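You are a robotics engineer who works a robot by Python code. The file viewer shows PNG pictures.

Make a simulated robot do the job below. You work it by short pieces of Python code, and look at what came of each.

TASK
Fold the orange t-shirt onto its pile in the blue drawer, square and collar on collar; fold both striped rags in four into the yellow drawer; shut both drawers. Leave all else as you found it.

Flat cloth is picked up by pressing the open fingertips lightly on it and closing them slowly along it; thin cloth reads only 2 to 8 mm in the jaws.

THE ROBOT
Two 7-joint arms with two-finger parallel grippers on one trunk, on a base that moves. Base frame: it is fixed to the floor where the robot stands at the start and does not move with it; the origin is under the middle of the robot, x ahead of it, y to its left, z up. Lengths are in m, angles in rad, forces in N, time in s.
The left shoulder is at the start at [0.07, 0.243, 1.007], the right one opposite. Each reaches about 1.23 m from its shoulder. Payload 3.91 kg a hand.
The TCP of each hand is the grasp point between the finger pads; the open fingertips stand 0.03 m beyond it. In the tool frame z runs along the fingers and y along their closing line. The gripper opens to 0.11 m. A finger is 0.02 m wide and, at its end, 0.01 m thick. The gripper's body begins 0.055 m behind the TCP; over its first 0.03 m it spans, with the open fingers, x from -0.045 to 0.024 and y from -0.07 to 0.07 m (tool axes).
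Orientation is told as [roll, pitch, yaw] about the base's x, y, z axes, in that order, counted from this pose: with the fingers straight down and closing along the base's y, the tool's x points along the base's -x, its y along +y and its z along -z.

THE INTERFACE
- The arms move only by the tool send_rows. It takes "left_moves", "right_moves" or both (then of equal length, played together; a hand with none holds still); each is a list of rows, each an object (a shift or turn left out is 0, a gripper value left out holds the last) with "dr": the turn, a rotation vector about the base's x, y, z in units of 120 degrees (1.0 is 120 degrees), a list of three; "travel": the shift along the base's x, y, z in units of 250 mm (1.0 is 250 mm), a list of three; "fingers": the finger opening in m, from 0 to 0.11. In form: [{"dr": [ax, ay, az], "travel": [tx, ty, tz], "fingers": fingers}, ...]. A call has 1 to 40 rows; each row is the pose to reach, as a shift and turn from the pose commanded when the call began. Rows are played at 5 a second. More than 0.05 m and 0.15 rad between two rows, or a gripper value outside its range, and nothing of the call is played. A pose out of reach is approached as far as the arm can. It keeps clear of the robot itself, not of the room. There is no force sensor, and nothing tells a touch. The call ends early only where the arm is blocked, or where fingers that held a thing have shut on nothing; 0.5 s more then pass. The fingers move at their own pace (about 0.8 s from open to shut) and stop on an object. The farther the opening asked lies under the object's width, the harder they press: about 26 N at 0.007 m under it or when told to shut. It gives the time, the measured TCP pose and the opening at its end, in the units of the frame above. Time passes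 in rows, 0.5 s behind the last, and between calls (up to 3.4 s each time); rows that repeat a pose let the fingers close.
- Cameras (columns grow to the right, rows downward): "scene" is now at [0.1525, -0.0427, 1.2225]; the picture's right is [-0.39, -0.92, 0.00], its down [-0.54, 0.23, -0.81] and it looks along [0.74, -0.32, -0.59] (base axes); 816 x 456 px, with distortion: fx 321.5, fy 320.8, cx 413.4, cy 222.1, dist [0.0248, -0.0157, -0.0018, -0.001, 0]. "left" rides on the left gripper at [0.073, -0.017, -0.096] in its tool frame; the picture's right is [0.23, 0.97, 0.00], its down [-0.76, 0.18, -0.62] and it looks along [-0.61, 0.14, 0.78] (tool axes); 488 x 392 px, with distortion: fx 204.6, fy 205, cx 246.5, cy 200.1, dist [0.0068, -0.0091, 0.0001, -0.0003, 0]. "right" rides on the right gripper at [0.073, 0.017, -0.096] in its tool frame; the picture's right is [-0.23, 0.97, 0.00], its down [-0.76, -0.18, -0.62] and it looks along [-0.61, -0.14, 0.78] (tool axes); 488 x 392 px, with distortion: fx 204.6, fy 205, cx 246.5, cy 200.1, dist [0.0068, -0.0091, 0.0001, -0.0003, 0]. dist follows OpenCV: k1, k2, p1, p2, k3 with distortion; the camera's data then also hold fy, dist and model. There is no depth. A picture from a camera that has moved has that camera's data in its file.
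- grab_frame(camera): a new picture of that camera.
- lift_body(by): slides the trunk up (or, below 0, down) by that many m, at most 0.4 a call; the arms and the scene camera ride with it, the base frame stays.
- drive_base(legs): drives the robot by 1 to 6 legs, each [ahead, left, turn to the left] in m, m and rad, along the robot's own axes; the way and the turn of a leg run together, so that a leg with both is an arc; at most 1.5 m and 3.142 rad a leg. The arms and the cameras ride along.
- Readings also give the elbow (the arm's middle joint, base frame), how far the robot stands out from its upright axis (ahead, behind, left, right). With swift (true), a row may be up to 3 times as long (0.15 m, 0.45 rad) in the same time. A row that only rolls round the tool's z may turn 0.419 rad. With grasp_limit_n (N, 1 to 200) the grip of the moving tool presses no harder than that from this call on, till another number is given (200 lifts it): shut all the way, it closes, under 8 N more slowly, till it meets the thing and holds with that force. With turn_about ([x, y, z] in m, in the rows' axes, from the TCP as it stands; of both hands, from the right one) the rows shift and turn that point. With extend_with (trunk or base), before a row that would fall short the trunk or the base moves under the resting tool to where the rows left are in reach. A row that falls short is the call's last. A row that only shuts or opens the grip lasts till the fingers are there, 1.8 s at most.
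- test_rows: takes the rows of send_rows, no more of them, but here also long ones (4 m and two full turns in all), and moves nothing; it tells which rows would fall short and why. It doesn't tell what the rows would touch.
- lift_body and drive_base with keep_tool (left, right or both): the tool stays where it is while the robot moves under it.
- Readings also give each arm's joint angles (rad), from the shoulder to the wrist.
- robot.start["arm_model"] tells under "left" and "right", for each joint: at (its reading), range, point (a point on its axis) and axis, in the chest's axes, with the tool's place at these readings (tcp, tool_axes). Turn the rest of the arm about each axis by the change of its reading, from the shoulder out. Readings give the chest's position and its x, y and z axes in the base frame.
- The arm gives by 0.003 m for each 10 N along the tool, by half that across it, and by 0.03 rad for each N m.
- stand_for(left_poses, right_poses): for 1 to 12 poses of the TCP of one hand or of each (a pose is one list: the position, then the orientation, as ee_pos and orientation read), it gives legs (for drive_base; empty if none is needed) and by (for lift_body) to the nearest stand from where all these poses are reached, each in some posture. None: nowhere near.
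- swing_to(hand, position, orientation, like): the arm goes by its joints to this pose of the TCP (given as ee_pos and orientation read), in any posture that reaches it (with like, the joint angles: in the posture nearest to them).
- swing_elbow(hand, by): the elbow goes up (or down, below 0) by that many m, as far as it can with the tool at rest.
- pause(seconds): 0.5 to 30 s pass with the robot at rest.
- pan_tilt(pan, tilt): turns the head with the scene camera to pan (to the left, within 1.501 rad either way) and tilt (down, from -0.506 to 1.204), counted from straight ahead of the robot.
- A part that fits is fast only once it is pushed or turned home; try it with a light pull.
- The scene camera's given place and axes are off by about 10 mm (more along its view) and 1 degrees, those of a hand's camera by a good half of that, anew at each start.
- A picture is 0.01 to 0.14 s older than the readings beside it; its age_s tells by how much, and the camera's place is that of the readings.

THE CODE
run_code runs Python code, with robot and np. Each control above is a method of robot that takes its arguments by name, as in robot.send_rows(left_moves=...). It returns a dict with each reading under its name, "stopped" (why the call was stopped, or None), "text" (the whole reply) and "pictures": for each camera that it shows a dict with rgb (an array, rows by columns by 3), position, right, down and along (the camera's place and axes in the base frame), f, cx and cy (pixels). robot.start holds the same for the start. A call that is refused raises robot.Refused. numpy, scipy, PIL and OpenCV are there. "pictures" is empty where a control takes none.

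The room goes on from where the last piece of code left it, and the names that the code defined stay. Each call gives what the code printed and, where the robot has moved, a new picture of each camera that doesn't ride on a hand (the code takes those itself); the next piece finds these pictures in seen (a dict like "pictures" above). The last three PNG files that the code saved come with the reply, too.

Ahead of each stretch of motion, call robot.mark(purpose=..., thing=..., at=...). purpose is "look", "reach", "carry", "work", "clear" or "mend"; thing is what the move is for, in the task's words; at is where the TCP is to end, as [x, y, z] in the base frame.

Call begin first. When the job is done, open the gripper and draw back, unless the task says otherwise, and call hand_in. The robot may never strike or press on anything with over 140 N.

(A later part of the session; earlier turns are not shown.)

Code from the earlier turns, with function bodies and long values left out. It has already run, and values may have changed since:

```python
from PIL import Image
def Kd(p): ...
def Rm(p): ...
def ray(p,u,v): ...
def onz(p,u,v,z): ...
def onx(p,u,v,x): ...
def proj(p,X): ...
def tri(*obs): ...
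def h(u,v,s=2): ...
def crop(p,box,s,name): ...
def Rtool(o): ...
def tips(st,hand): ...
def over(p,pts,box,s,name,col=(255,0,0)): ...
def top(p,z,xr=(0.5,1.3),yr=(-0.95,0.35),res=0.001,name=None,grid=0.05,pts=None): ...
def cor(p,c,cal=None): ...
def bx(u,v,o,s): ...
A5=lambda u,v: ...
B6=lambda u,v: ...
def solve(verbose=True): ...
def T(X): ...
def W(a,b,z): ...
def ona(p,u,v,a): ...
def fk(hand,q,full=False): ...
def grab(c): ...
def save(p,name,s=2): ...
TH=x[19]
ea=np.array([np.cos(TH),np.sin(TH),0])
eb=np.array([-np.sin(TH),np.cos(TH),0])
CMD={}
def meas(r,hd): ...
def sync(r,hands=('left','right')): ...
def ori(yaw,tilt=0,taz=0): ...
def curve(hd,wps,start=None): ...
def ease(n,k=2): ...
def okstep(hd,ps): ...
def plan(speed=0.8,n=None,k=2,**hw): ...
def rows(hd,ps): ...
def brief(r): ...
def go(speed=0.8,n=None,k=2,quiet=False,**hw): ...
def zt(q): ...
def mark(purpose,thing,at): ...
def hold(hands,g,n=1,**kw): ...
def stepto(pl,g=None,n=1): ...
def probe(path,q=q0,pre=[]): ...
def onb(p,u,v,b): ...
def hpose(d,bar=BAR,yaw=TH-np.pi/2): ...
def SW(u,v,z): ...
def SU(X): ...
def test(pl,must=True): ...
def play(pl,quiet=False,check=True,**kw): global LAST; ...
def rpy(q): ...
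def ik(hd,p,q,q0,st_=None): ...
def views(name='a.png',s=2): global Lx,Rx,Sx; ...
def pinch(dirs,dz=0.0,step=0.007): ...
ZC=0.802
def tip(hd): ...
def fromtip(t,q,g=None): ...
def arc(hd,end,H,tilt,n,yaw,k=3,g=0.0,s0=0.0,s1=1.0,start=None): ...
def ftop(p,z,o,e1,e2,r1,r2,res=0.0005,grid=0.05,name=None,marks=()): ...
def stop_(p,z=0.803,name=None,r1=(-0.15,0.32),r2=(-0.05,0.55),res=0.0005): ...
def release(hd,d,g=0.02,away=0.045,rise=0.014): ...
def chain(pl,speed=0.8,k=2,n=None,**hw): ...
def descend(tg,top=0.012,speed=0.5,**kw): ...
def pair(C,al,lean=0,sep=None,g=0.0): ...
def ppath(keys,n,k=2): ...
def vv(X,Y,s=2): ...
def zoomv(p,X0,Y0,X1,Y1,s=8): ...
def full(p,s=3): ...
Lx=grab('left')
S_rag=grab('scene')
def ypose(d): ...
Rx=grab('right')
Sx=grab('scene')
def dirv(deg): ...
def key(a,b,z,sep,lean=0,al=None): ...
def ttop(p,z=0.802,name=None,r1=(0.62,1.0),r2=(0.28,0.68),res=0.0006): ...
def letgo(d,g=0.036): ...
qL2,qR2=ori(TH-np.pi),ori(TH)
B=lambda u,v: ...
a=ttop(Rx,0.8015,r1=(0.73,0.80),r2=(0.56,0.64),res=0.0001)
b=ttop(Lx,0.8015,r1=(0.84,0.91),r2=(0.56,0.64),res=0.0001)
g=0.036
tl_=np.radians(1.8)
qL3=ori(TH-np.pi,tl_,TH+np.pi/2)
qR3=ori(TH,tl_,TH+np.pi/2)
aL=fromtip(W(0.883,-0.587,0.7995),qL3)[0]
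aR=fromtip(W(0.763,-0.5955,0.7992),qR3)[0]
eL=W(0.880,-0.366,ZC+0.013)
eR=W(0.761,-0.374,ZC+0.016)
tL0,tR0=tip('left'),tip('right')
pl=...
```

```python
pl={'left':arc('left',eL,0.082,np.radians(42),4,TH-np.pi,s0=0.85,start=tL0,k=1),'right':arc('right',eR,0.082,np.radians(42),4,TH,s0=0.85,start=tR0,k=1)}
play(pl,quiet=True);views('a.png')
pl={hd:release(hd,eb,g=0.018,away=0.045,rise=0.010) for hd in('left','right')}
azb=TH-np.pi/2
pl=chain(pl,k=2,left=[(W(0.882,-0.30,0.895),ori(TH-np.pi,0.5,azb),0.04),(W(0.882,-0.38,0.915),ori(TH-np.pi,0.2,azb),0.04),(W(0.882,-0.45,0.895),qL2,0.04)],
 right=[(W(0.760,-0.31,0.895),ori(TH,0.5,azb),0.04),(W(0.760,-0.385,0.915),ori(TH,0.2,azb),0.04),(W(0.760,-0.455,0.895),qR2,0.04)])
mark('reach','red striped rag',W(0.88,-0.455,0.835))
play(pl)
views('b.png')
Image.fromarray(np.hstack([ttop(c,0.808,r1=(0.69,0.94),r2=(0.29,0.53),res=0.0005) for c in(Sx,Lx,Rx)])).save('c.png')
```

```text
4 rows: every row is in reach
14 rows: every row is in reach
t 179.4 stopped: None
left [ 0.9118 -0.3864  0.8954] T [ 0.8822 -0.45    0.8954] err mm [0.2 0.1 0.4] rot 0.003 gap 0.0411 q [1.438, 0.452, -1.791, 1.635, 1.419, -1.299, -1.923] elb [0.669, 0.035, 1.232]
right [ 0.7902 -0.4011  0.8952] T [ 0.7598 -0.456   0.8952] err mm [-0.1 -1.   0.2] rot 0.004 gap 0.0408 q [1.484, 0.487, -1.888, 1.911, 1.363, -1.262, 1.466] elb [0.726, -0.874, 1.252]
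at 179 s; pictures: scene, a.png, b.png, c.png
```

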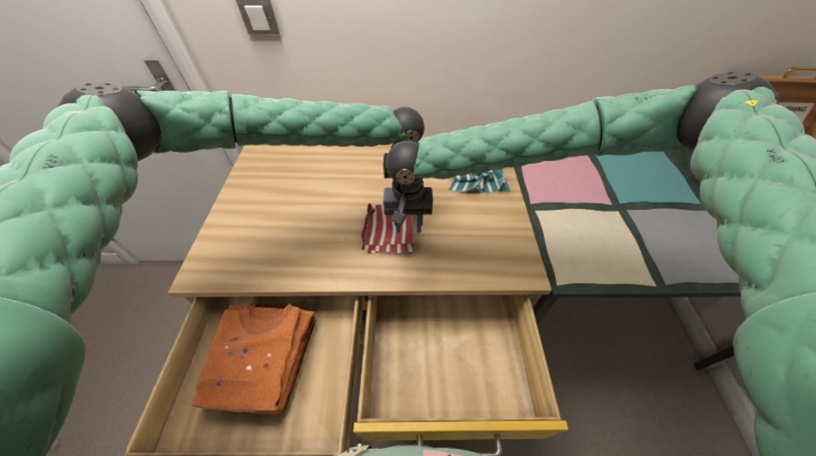

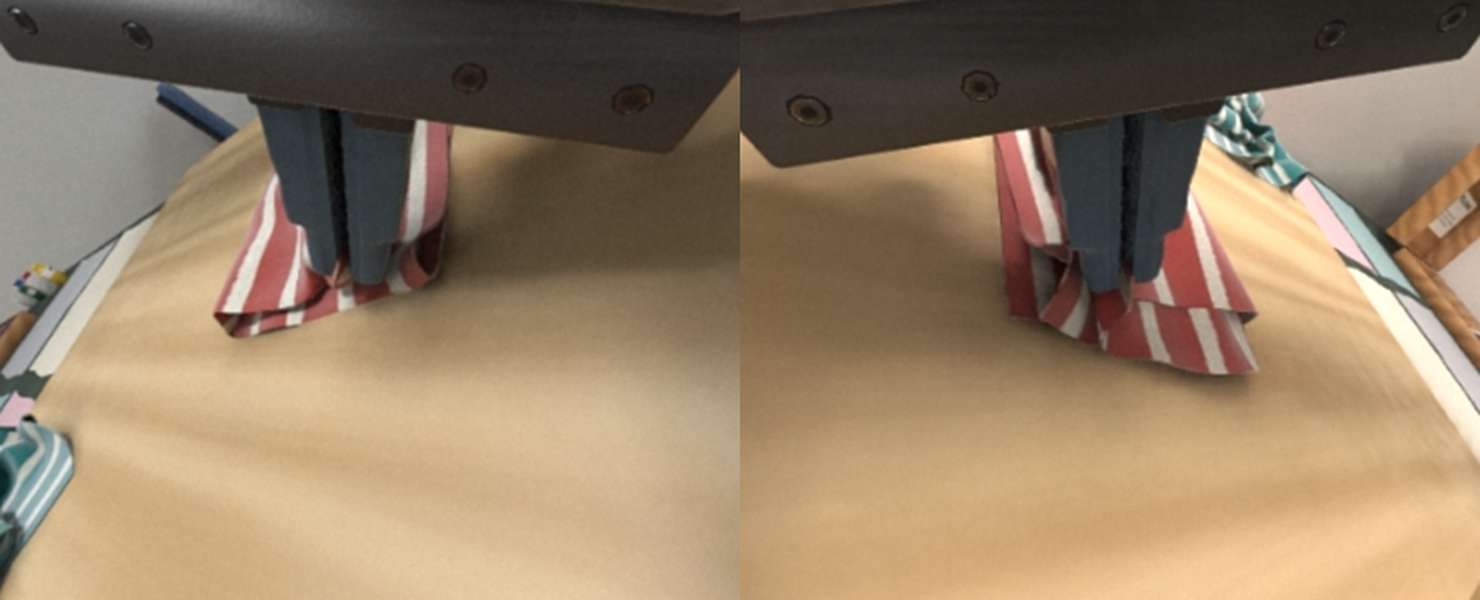

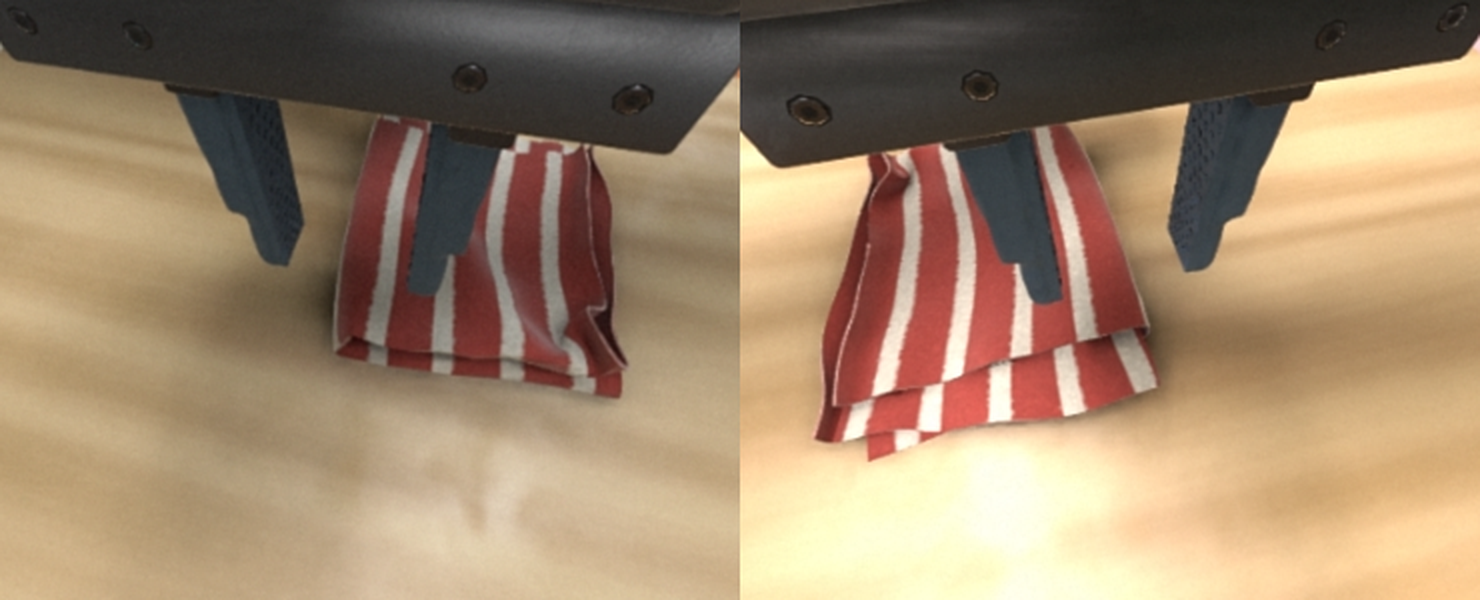

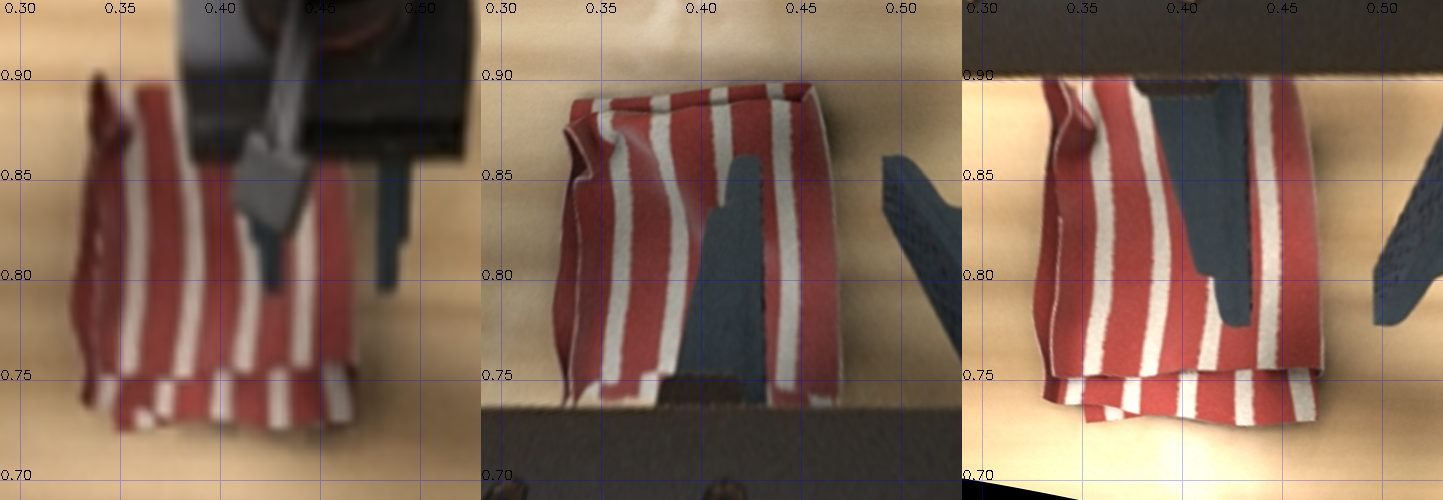

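```python
Sd=Sx
im=over(Sd,[W(a,b,z) for a in(0.36,0.6) for b in(-0.365,-0.745) for z in(0.634,0.767)],(340,280,580,440),6,'c.png')
g=0.036;tl_=np.radians(4.5)
qL3=ori(TH-np.pi,tl_,TH+np.pi/2);qR3=ori(TH,tl_,TH+np.pi/2)
yt=qR3.apply([0,1,0]);yt=yt if yt@eb>0 else -yt
aL=fromtip(W(0.879,-0.450,0.8),qL3)[0];aR=fromtip(W(0.763,-0.460,0.8),qR3)[0]
r=descend({'left':(aL,qL3,g),'right':(aR,qR3,g)},top=0.02)
views('a.png')
```

```text
6 rows: every row is in reach
t 181.2 stopped: None
left [ 0.9085 -0.3887  0.8321] T [ 0.8787 -0.452   0.8321] err mm [-0.3  0.3  2.2] rot 0.001 gap 0.0347 q [1.393, 0.396, -1.852, 1.564, 1.361, -1.295, -1.908] elb [0.676, 0.008, 1.205]
right [ 0.7936 -0.4086  0.832 ] T [ 0.7627 -0.4637  0.832 ] err mm [-0.2 -1.4  2.1] rot 0.003 gap 0.0347 q [1.395, 0.51, -1.904, 1.862, 1.288, -1.143, 1.424] elb [0.715, -0.885, 1.209]
at 181 s; pictures: scene, c.png, a.png
```

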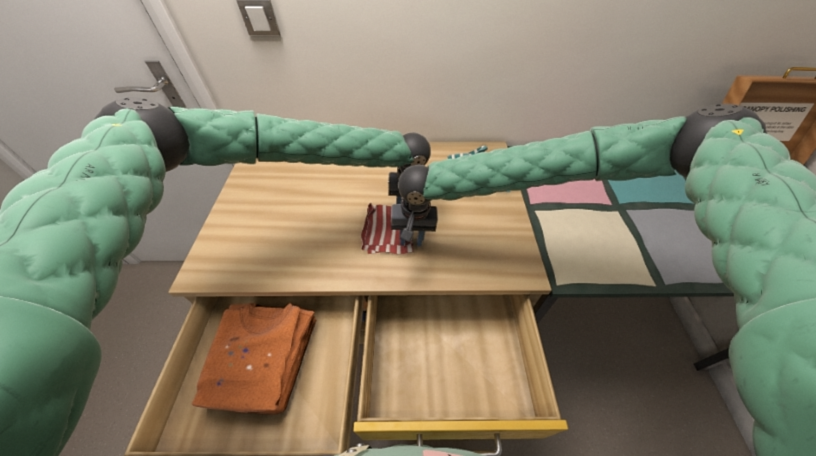

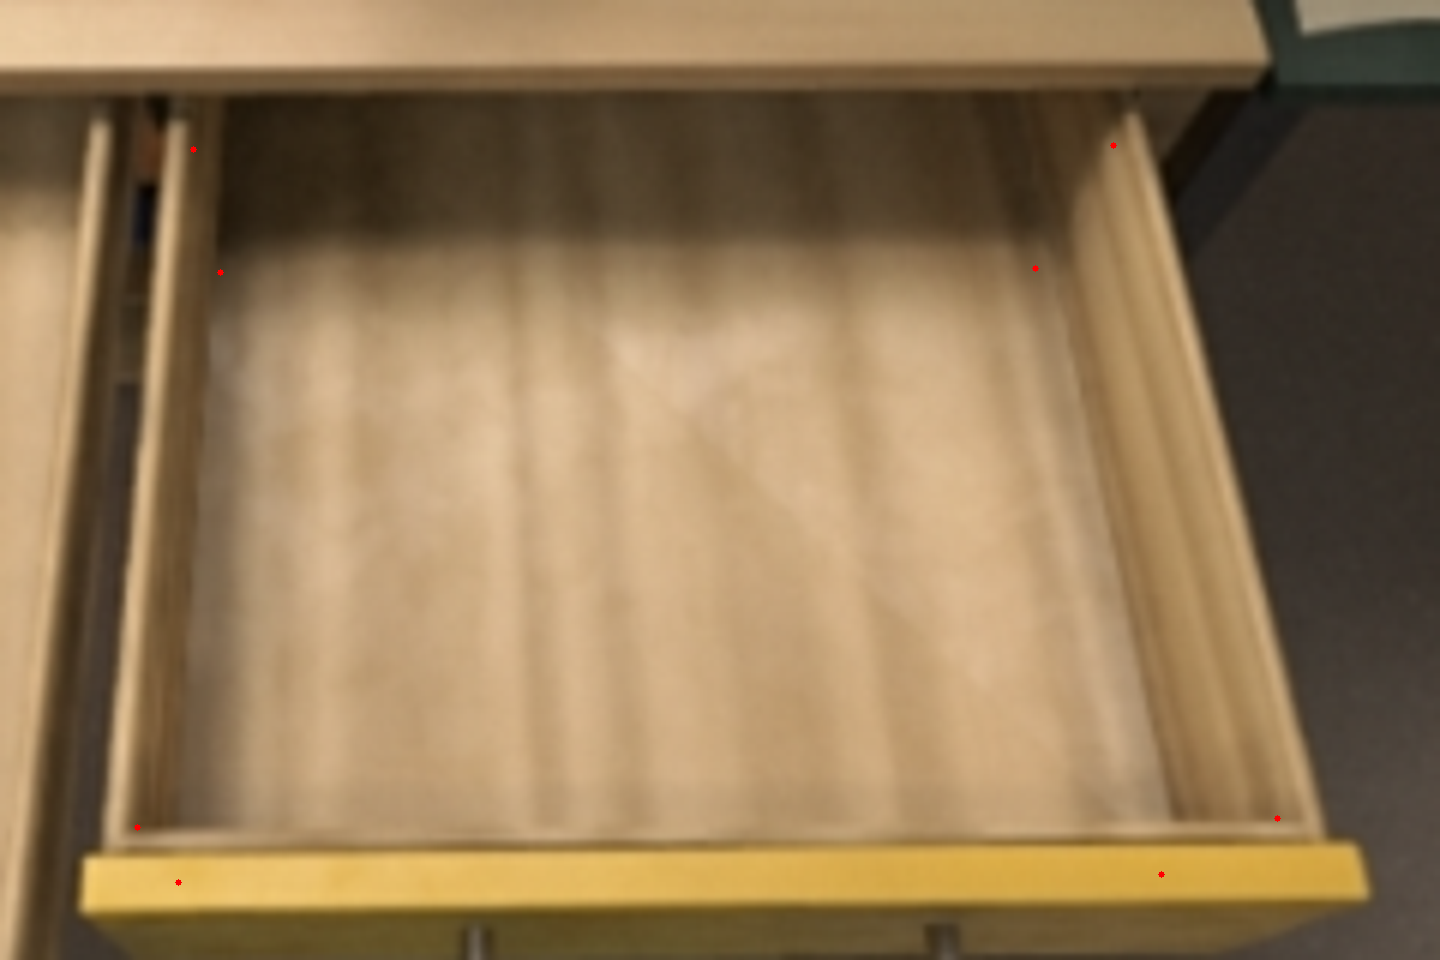

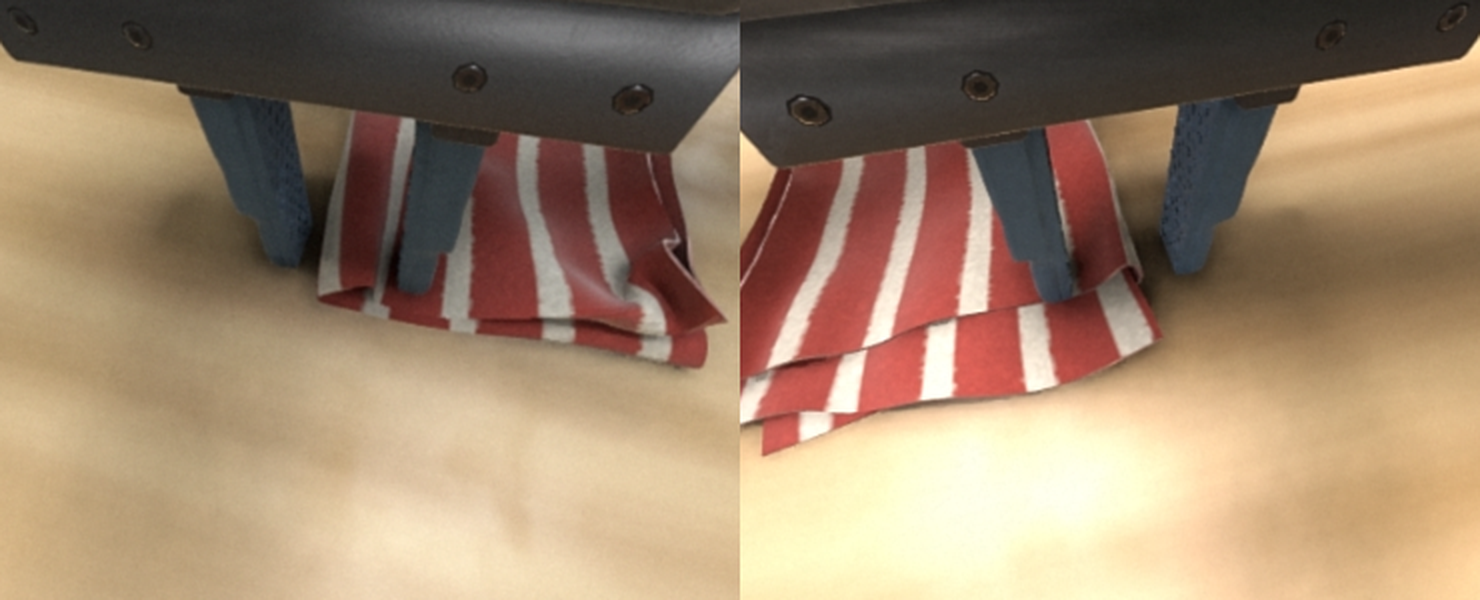

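```python
mark('carry','red striped rag',W(0.44,-0.59,0.69))
r=pinch({'left':yt,'right':yt},step=0.006);views('a.png')
assert r['left_finger_gap']>0.0025 and r['right_finger_gap']>0.0025
d=tip('left')-tip('right');SEP=np.linalg.norm(d);al0=np.arctan2(d[1],d[0]);C0=T((tip('left')+tip('right'))/2);print(SEP,al0,C0)
BR=-0.647
K=[key(*C0,SEP,tl_,al0),key(C0[0],C0[1]+0.02,0.88,SEP,0.04,al0),key(C0[0]-0.03,C0[1]+0.01,0.955,SEP,0,al0+0.1),key(0.68,-0.55,0.965,SEP,0,1.0),key(0.575,BR,0.93,SEP),key(0.572,BR,0.85,SEP),key(0.578,BR,0.79,SEP)]
K3=[K[-1],key(0.583,BR,0.755,SEP),key(0.55,BR,0.738,SEP),key(0.50,BR,0.705,SEP),key(0.445,BR,0.662,SEP)]
b,c=ppath(K,26,2),ppath(K3,10)
test({hd:b[hd]+c[hd] for hd in b})
play(b)
views('b.png');crop(Sx,(380,170,620,440),4,'c.png')
```

```text
6 rows: every row is in reach
t 182.9 stopped: None
left [ 0.9083 -0.3738  0.8327] T [ 0.8796 -0.4371  0.8327] err mm [ 0.6 -0.2  1.6] rot 0.006 gap 0.0119 q [1.393, 0.421, -1.85, 1.574, 1.363, -1.295, -1.923] elb [0.6711, 0.02, 1.206]
right [ 0.7938 -0.3931  0.8345] T [ 0.764  -0.4483  0.8345] err mm [ 1.1 -1.3  3.4] rot 0.007 gap 0.0075 q [1.391, 0.487, -1.894, 1.852, 1.288, -1.148, 1.435] elb [0.719, -0.874, 1.206]
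0.1164302366226231 0.15681940897743016 [ 0.821  -0.4395  0.8012]
36 rows: every row is in reach
26 rows: every row is in reach
t 188.6 stopped: None
left [ 0.618  -0.5465  0.8204] T [ 0.5778 -0.5889  0.8204] err mm [-0.2 -0.1  0.4] rot 0.002 gap 0.0078 q [1.265, 0.258, -1.888, 2.023, 1.112, -1.363, 0.295] elb [0.682, -0.064, 1.135]
right [ 0.6261 -0.6644  0.8202] T [ 0.5775 -0.707   0.8202] err mm [-0.4 -1.9  0.2] rot 0.004 gap 0.0037 q [1.454, 1.0, -2.162, 2.304, 1.012, -1.129, -0.117] elb [0.563, -1.102, 1.248]
at 189 s; pictures: scene, a.png, b.png, c.png
```

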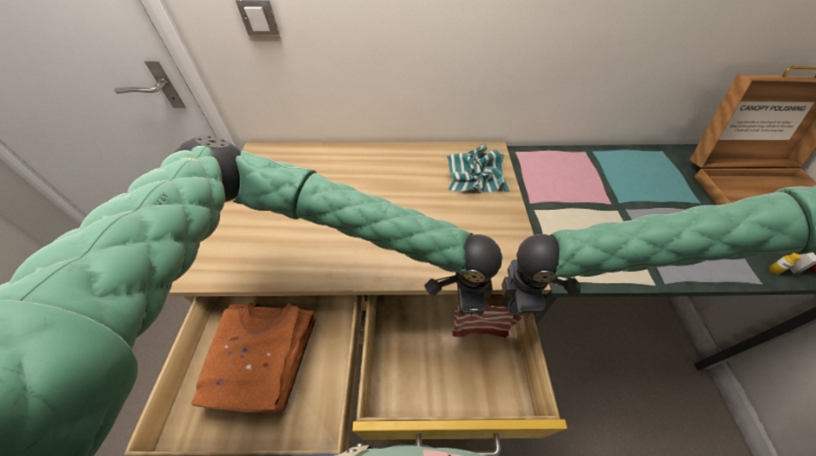

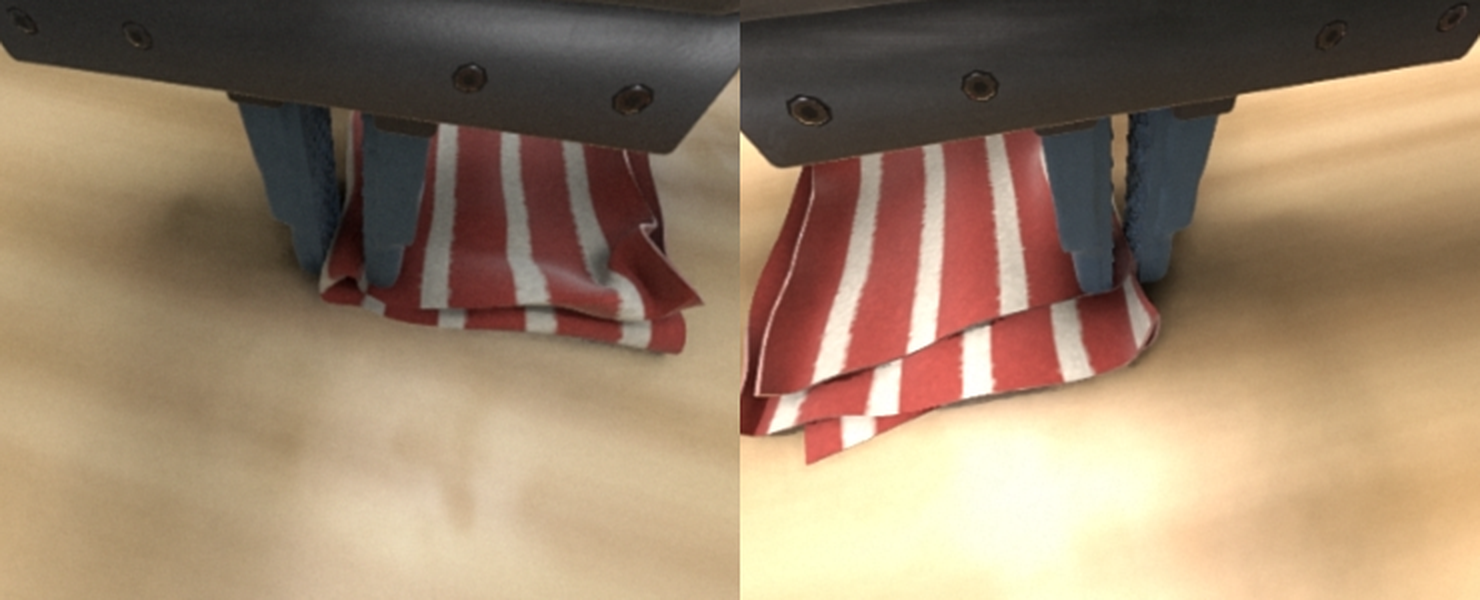

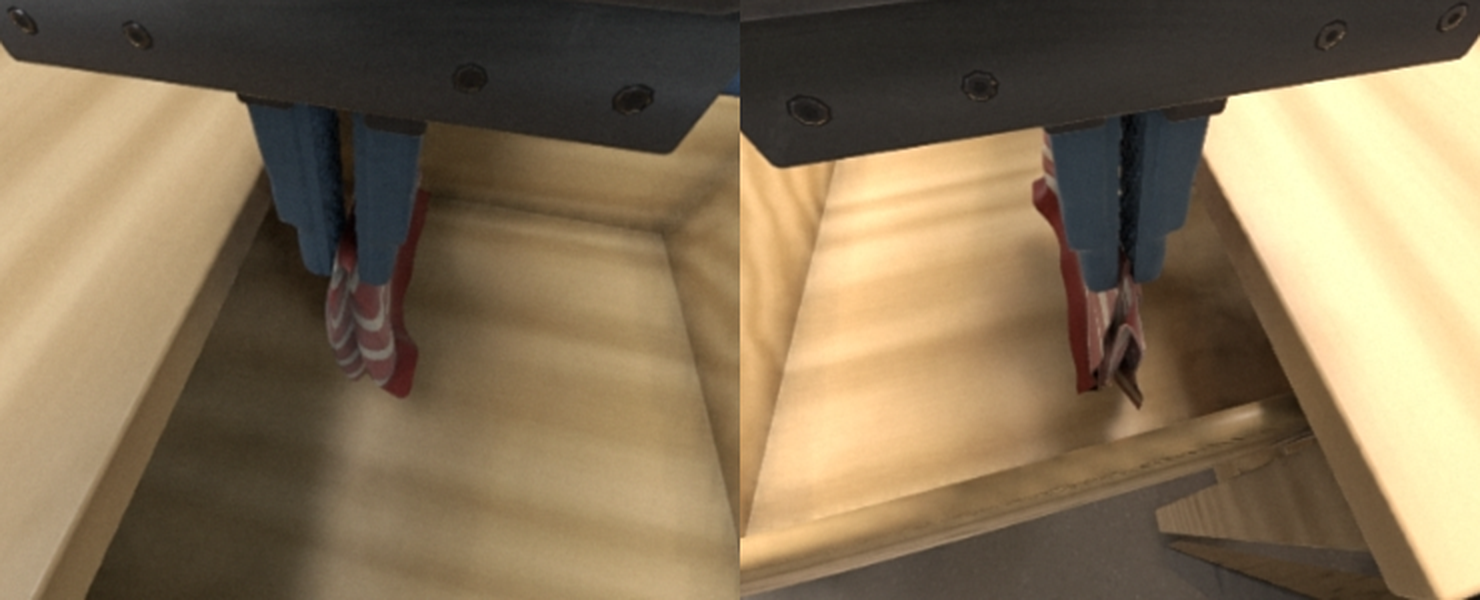

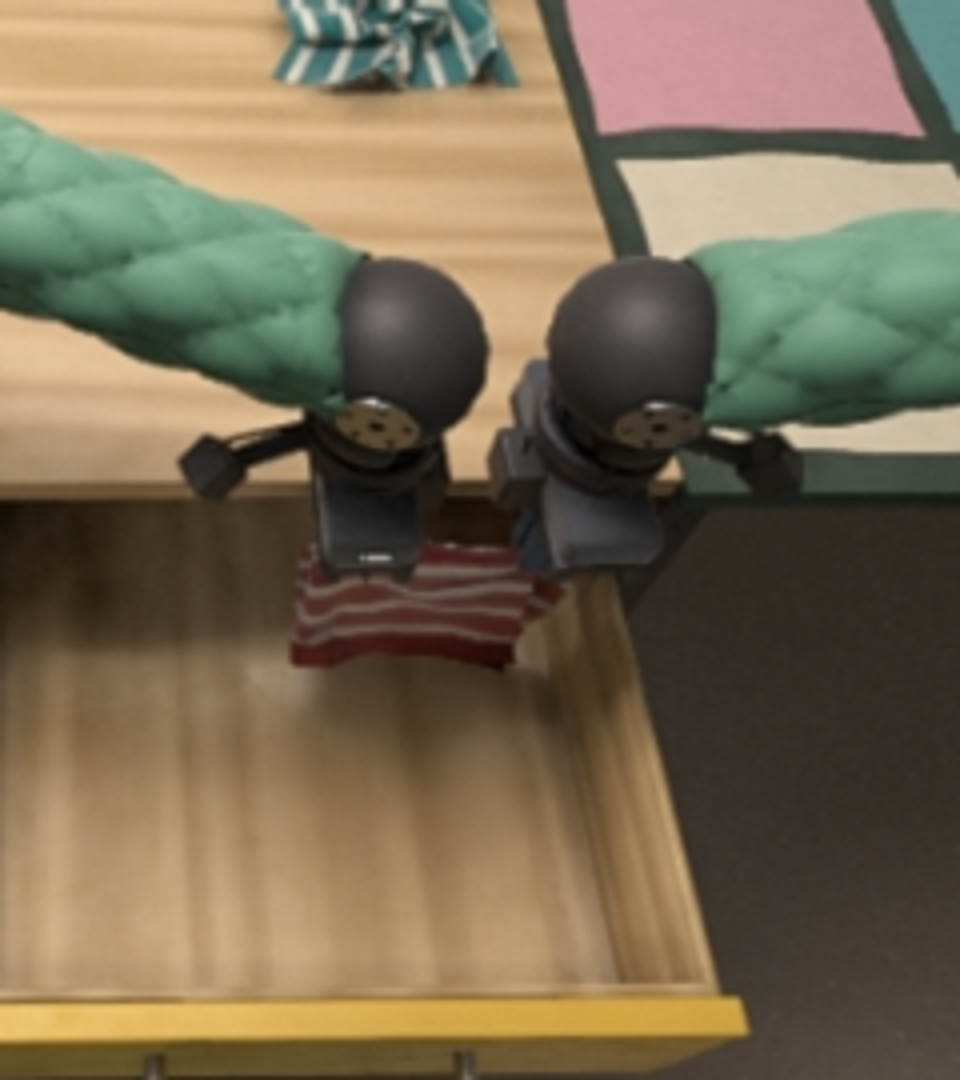

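```python
B=lambda u,v:bx(u,v,(380,170),4)
for n,X in [('botL',tri((Sx,*B(293,664)),(Lx,*vv(408,397)))),('botR',tri((Sx,*B(512,665)),(Rx,*vv(1080,392)))),('botL2',tri((Sx,*B(325,667)),(Rx,*vv(1033,200))))]: print(n,T(X[0]),X[1])
print('floor corner',T(ona(Lx,*vv(665,234),0.357)),T(onb(Lx,*vv(665,234),-0.753)))
print('cam pos',T(Lx['position']),T(Rx['position']),'tip',T(tip('left')))
print('cam low',T(ona(Sx,*B(210,502),T(Lx['position'])[0]-0.012)))
print('wall top',T(onb(Rx,*vv(1000,520),-0.763)),T(onb(Sx,*B(700,900),-0.763)))
```

```text
botL [ 0.5466 -0.5708  0.6925] [0.0001, 0.0001]
botR [ 0.5535 -0.716   0.6717] [0.001, 0.001]
botL2 [ 0.5453 -0.5908  0.6921] [0.0006, 0.0006]
floor corner [ 0.357 -0.755  0.631] [ 0.3587 -0.753   0.6335]
cam pos [ 0.5558 -0.5185  0.9161] [ 0.5589 -0.7769  0.9149] tip [ 0.578  -0.5888  0.79  ]
cam low [ 0.5438 -0.5067  0.926 ]
wall top [ 0.5118 -0.763   0.6926] [ 0.3967 -0.763   0.7646]
at 189 s; pictures: none, as the robot has not moved
```

```python
BR=-0.650
K=[key(0.578,-0.647,0.79,SEP),key(0.50,BR,0.782,SEP),key(0.425,BR,0.765,SEP),key(0.428,BR,0.742,SEP),key(0.462,BR,0.726,SEP,-0.03),key(0.51,BR,0.697,SEP,-0.10),key(0.552,BR,0.664,SEP,-0.17)]
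mark('carry','red striped rag',W(0.547,BR+.058,0.693))
play(ppath(K,17,2))
views('b.png');crop(Sx,(380,230,620,440),5,'c.png')
```

```text
17 rows: every row is in reach
t 193.0 stopped: None
left [ 0.5872 -0.5514  0.6944] T [ 0.5467 -0.5916  0.6944] err mm [-0.2  0.2  0.8] rot 0.004 gap 0.0078 q [1.143, 0.19, -2.058, 1.927, 0.775, -1.311, 0.429] elb [0.663, -0.099, 1.067]
right [ 0.5953 -0.6689  0.6937] T [ 0.5465 -0.7093  0.6937] err mm [-0.4 -1.2  0.1] rot 0.003 gap 0.0037 q [1.114, 0.979, -2.089, 2.201, 0.546, -1.084, 0.035] elb [0.536, -1.096, 1.145]
at 193 s; pictures: scene, b.png, c.png
```

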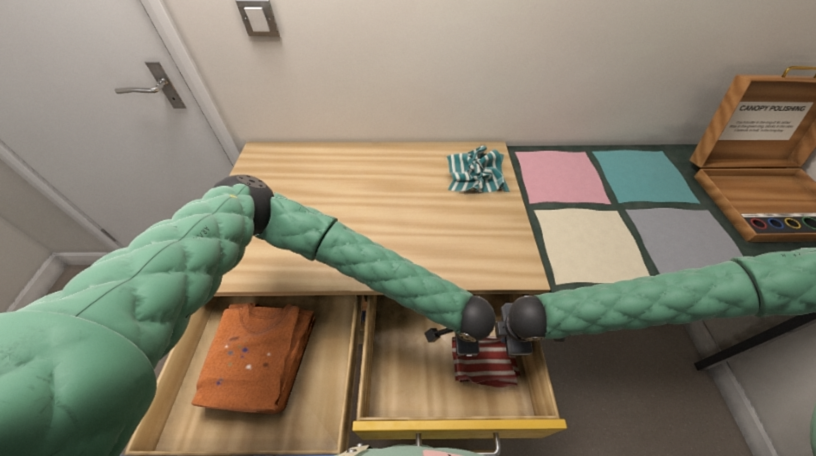

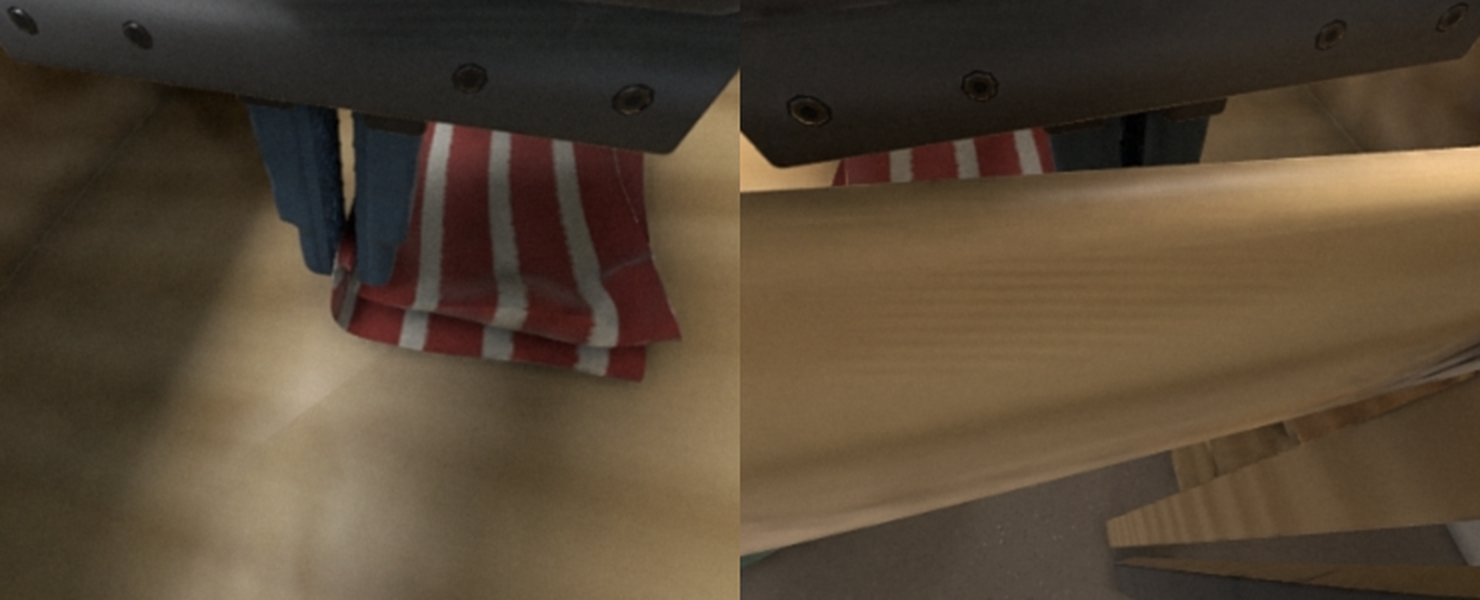

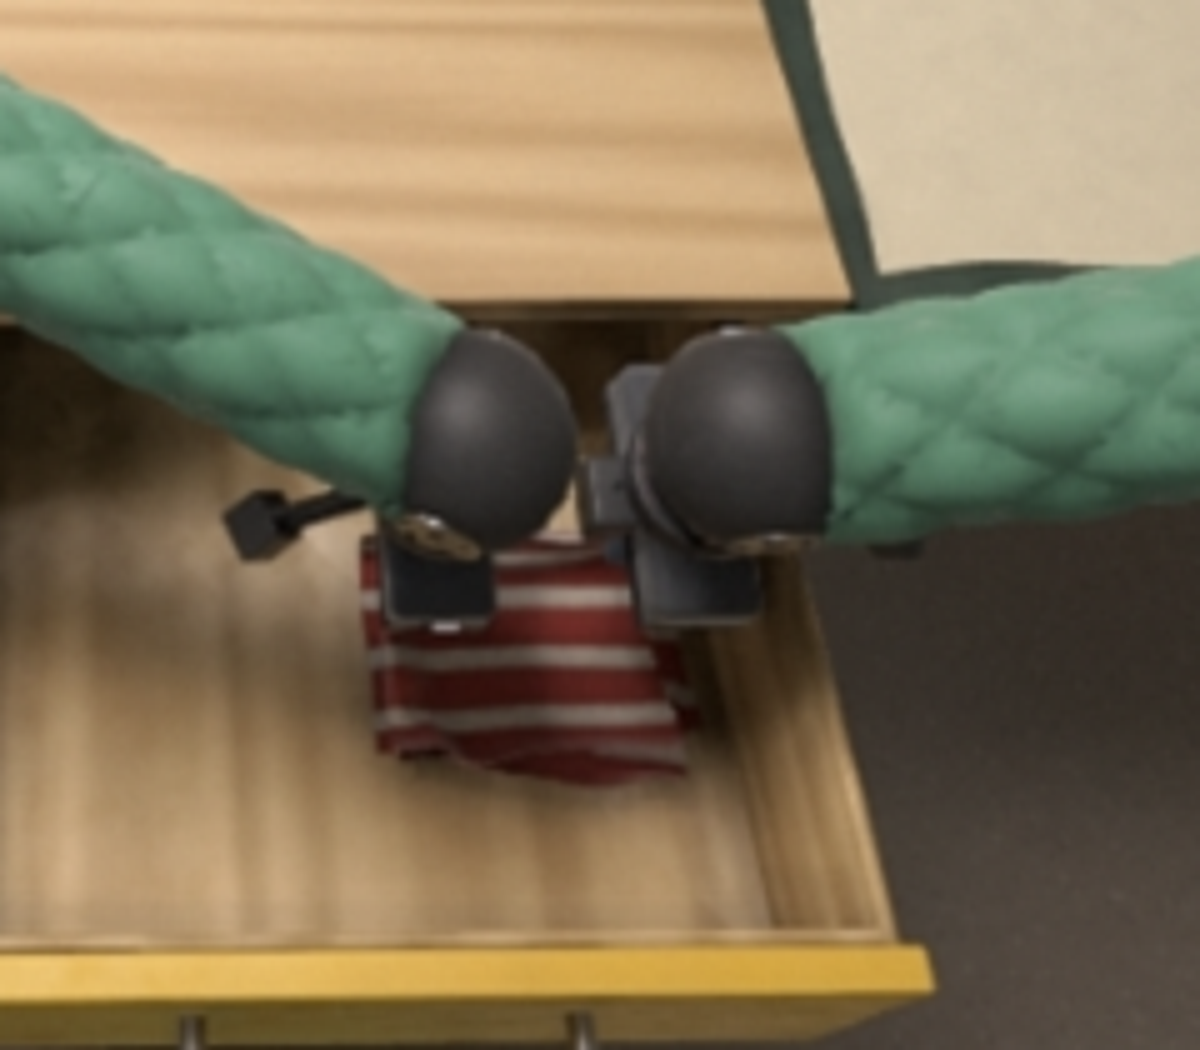

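```python
pl={}
for hd in('left','right'):
    p,q=CMD[hd];sh=ea*0.008
    pl[hd]=[(p+sh*.3,q,0.03),(p+sh,q,0.03),(p+sh,q,0.03),(p+sh-zt(q)*.012,q,0.03),(p+sh-zt(q)*.04,q,0.03)]
qL=ori(TH-np.pi/2);qR=ori(TH+np.pi/2)
pl=chain(pl,speed=0.9,left=[(W(0.545,-0.585,0.83),None,0.032),(W(0.63,-0.575,0.915),qL,0.032),(np.array([0.90,-0.51,0.93]),qL,0.032),(np.array([0.985,-0.515,0.905]),qL,0.032)],
   right=[(W(0.545,-0.712,0.83),None,0.032),(W(0.63,-0.73,0.915),qR,0.032),(np.array([0.90,-0.69,0.93]),qR,0.032),(np.array([0.99,-0.69,0.905]),qR,0.032)])
test(pl)
mark('clear','red striped rag',pl['left'][9][0]);
mark('reach','teal striped rag',[1.02,-0.525,0.83])
play(pl,check=False)
views('a.png');crop(Sx,(350,290,580,440),6,'b.png')
Image.fromarray(np.hstack([top(c,0.802,xr=(0.97,1.22),yr=(-0.74,-0.48),res=0.0005) for c in(S_rag,Lx,Rx)])).save('c.png')
```

```text
20 rows: every row is in reach
t 197.5 stopped: None
left [ 0.985  -0.5152  0.9056] T [ 0.9461 -0.5836  0.9056] err mm [ 0.  -0.2  0.6] rot 0.006 gap 0.0326 q [1.405, 0.19, -1.71, 1.319, 1.442, -1.36, -0.417] elb [0.711, -0.099, 1.212]
right [ 0.9899 -0.6913  0.9045] T [ 0.9385 -0.7596  0.9045] err mm [-0.1 -1.3 -0.5] rot 0.002 gap 0.033 q [1.508, 0.808, -1.859, 1.588, 1.508, -1.234, -0.773] elb [0.643, -1.024, 1.27]
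at 197 s; pictures: scene, a.png, b.png, c.png
```

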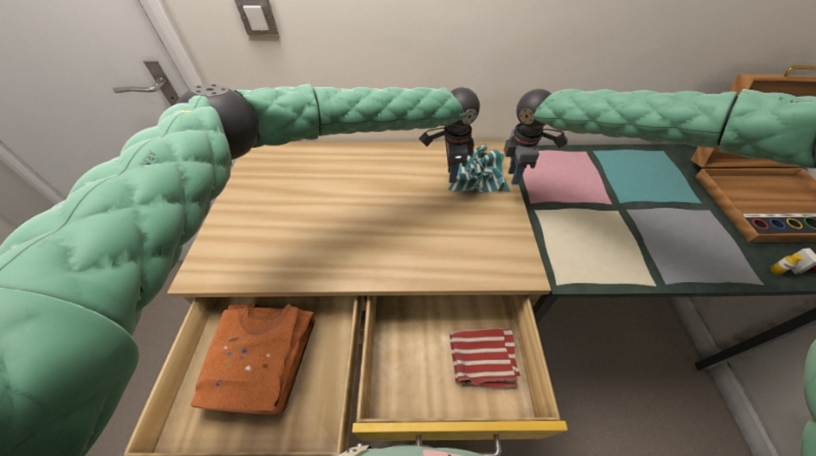

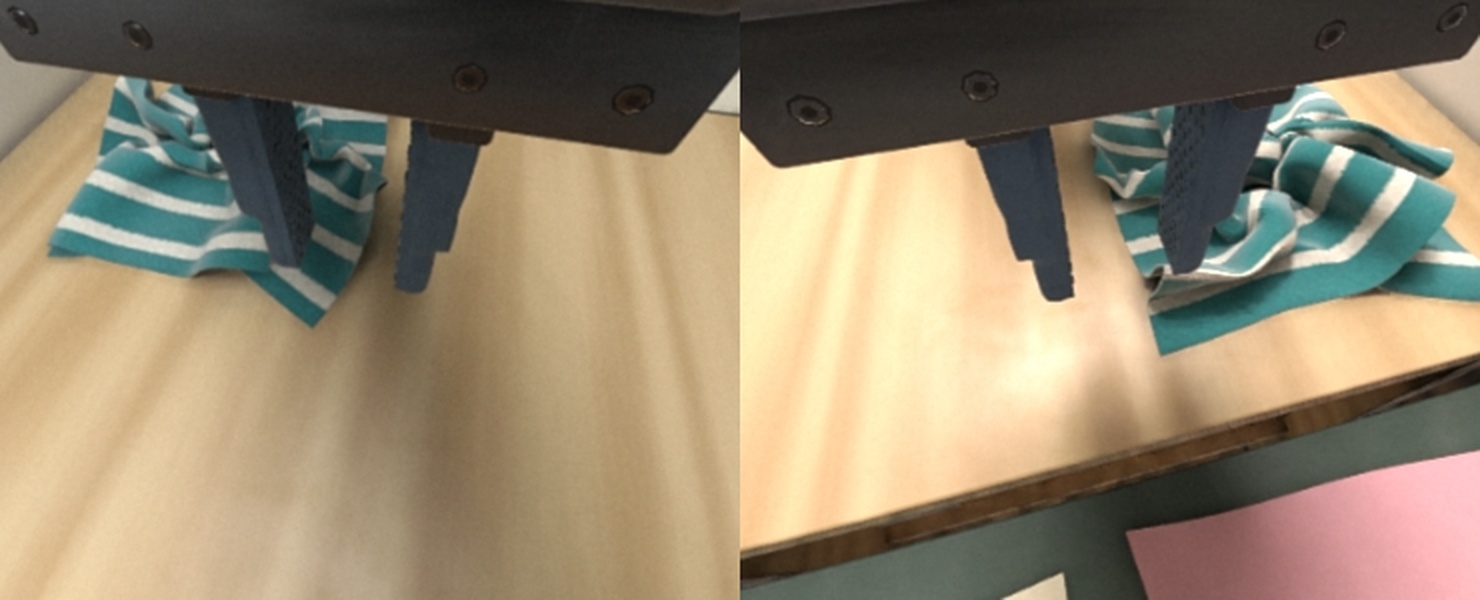

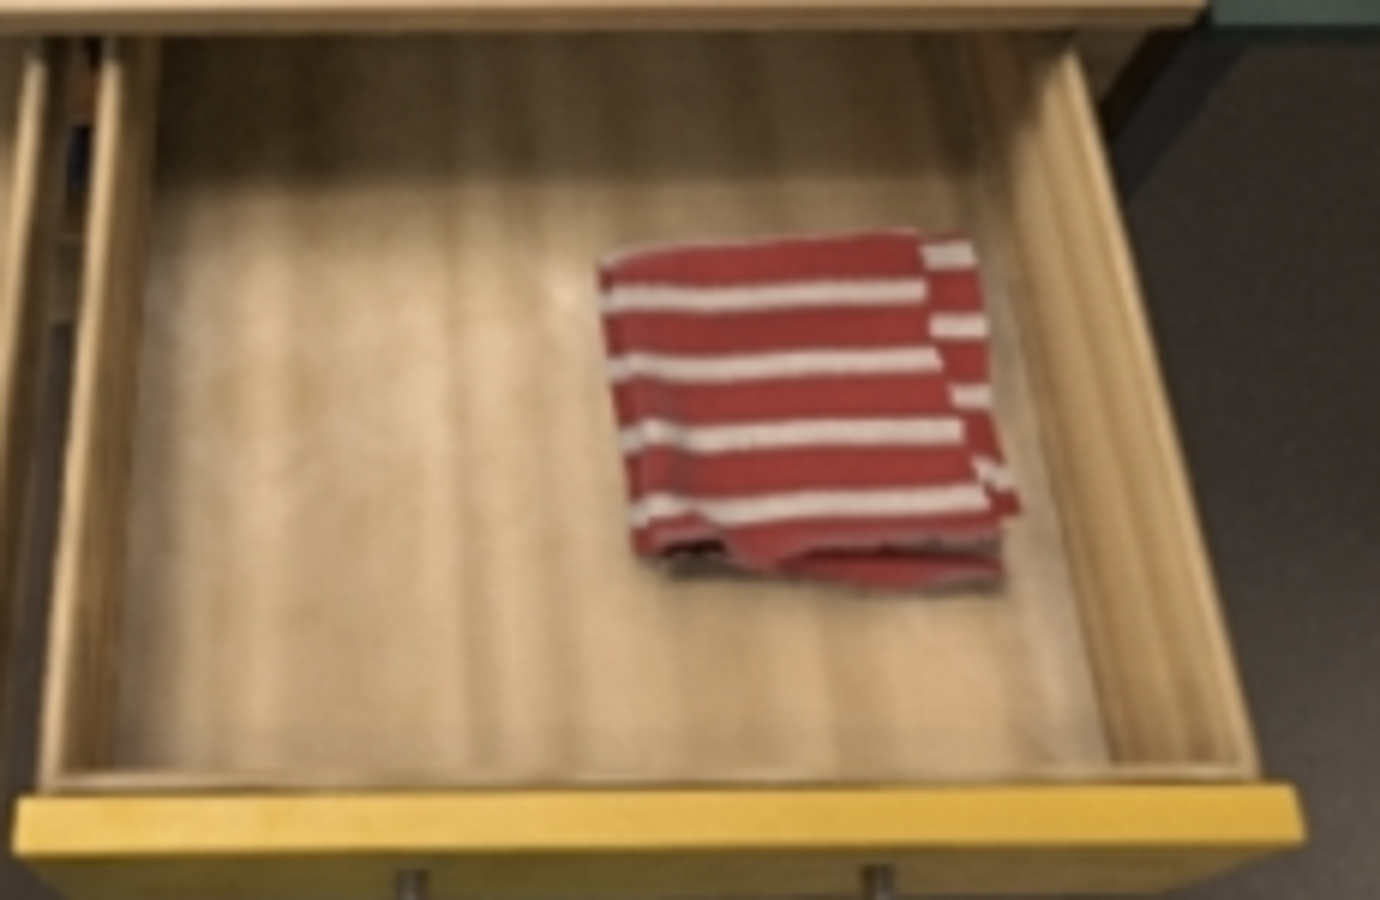

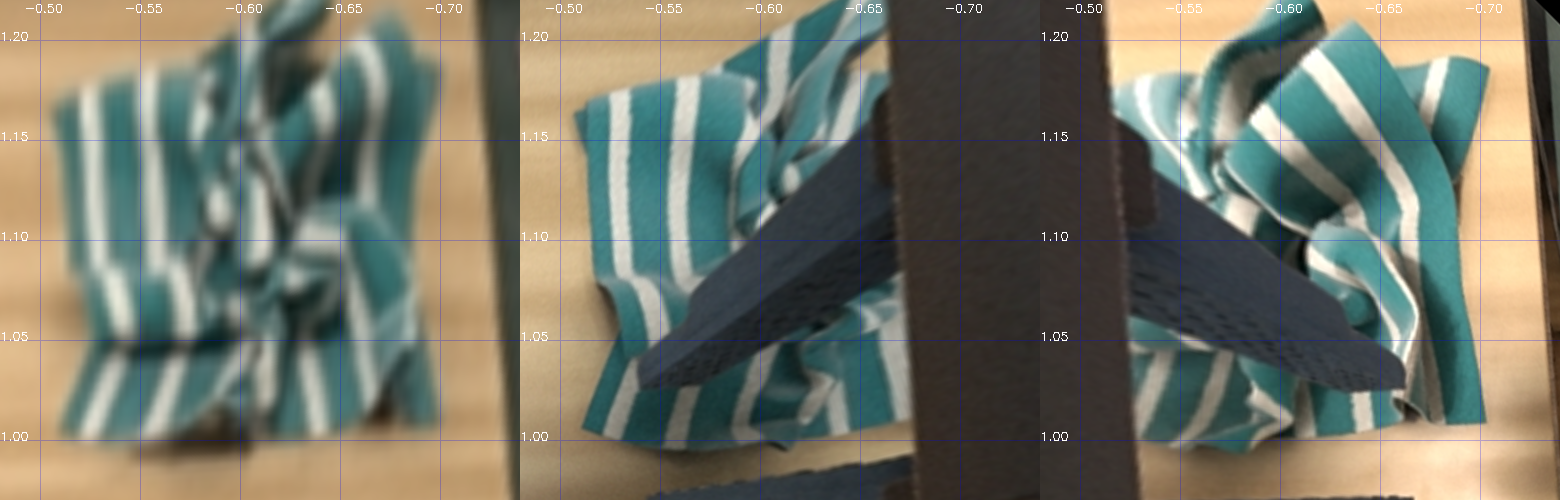

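```python
dL,dR=dirv(-18),dirv(8)
g=0.030
aL=np.array([1.0055,-0.511,0.8287])+0.0215*dL+0.012*dirv(-18-90);aR=np.array([1.009,-0.7015,0.8287])+0.0215*dR+0.009*dirv(8+90)
qL=ori(np.radians(-18-90));qR=ori(np.radians(8+90))
r=descend({'left':(aL,qL,g),'right':(aR,qR,g)},speed=0.6,left=[(aL+[-0.006,0,0.05],qL,g)],right=[(aR+[-0.004,-0.002,0.05],qR,g)])
views('a.png')
```

```text
10 rows: every row is in reach
t 199.9 stopped: None
left [ 1.0224 -0.5292  0.8326] T [ 0.9824 -0.6002  0.8326] err mm [ 0.2 -0.1  3.9] rot 0.005 gap 0.0296 q [1.332, 0.094, -1.737, 1.096, 1.428, -1.286, -0.909] elb [0.71, -0.152, 1.172]
right [ 1.0285 -0.6913  0.8319] T [ 0.977  -0.7623  0.8319] err mm [-0.5 -1.7  3.2] rot 0.004 gap 0.0299 q [1.421, 0.719, -1.864, 1.405, 1.504, -1.157, -0.922] elb [0.666, -0.985, 1.231]
at 200 s; pictures: scene, a.png
```

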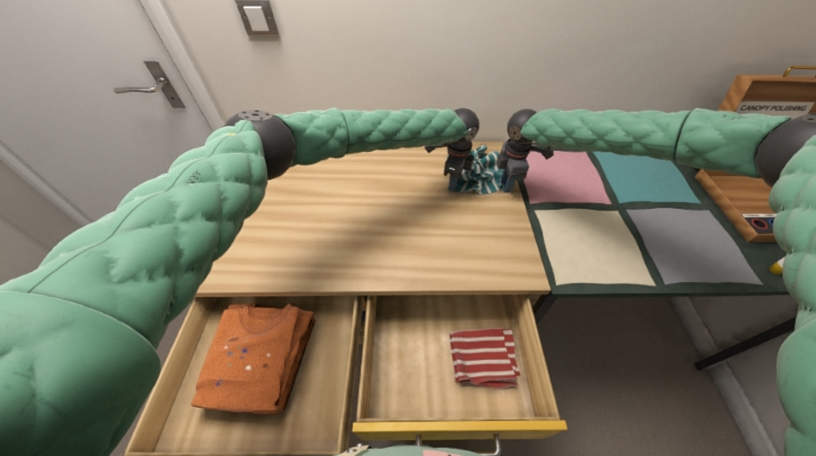

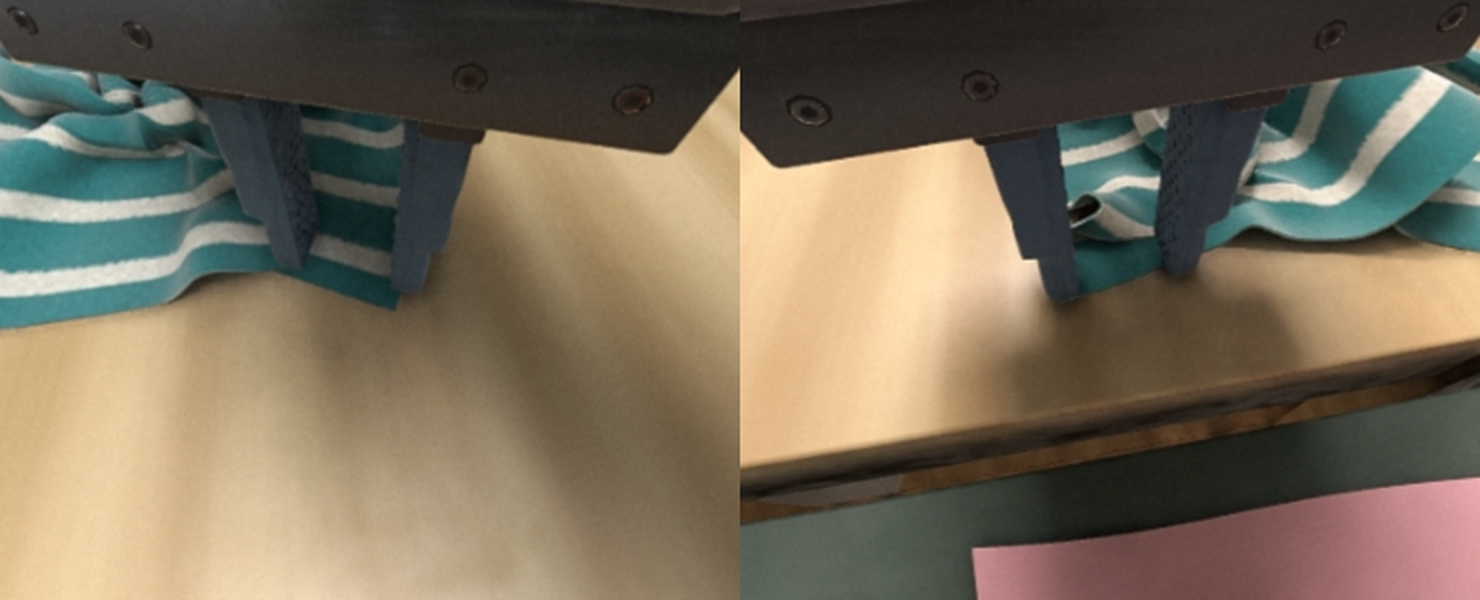

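```python
mark('work','teal striped rag',W(0.74,-0.36,1.16))
r=pinch({'left':dL*0.5,'right':dR},dz=0.0003,step=0.005);views('a.png')
if r['left_finger_gap']>0.0012 and r['right_finger_gap']>0.0012:
    qL=ori(TH-np.pi/2);qR=ori(TH+np.pi/2);BC=-0.47
    r=go(speed=0.65,k=3,left=[(tip('left')+[-0.02,0.015,0.15],ori(-1.75)),(W(0.86,-0.46,1.13),qL),(W(0.73,BC+0.11,1.16),qL)],right=[(tip('right')+[-0.02,0.005,0.15],ori(1.68)),(W(0.86,-0.665,1.13),qR),(W(0.73,BC-0.11,1.16),qR)])
    views('b.png');crop(Sx,(290,40,560,300),5,'c.png')
```

```text
6 rows: every row is in reach
t 201.3 stopped: None
left [ 1.0284 -0.5315  0.8326] T [ 0.9882 -0.6029  0.8326] err mm [ 0.2 -0.5  3.6] rot 0.007 gap 0.0 q [1.33, 0.079, -1.733, 1.066, 1.429, -1.292, -0.927] elb [0.71, -0.16, 1.1711]
right [ 1.0413 -0.6893  0.8318] T [ 0.9899 -0.7613  0.8318] err mm [-0.1 -1.4  2.8] rot 0.003 gap 0.002 q [1.414, 0.7, -1.852, 1.361, 1.522, -1.164, -0.951] elb [0.671, -0.976, 1.227]
at 201 s; pictures: scene, a.png
```

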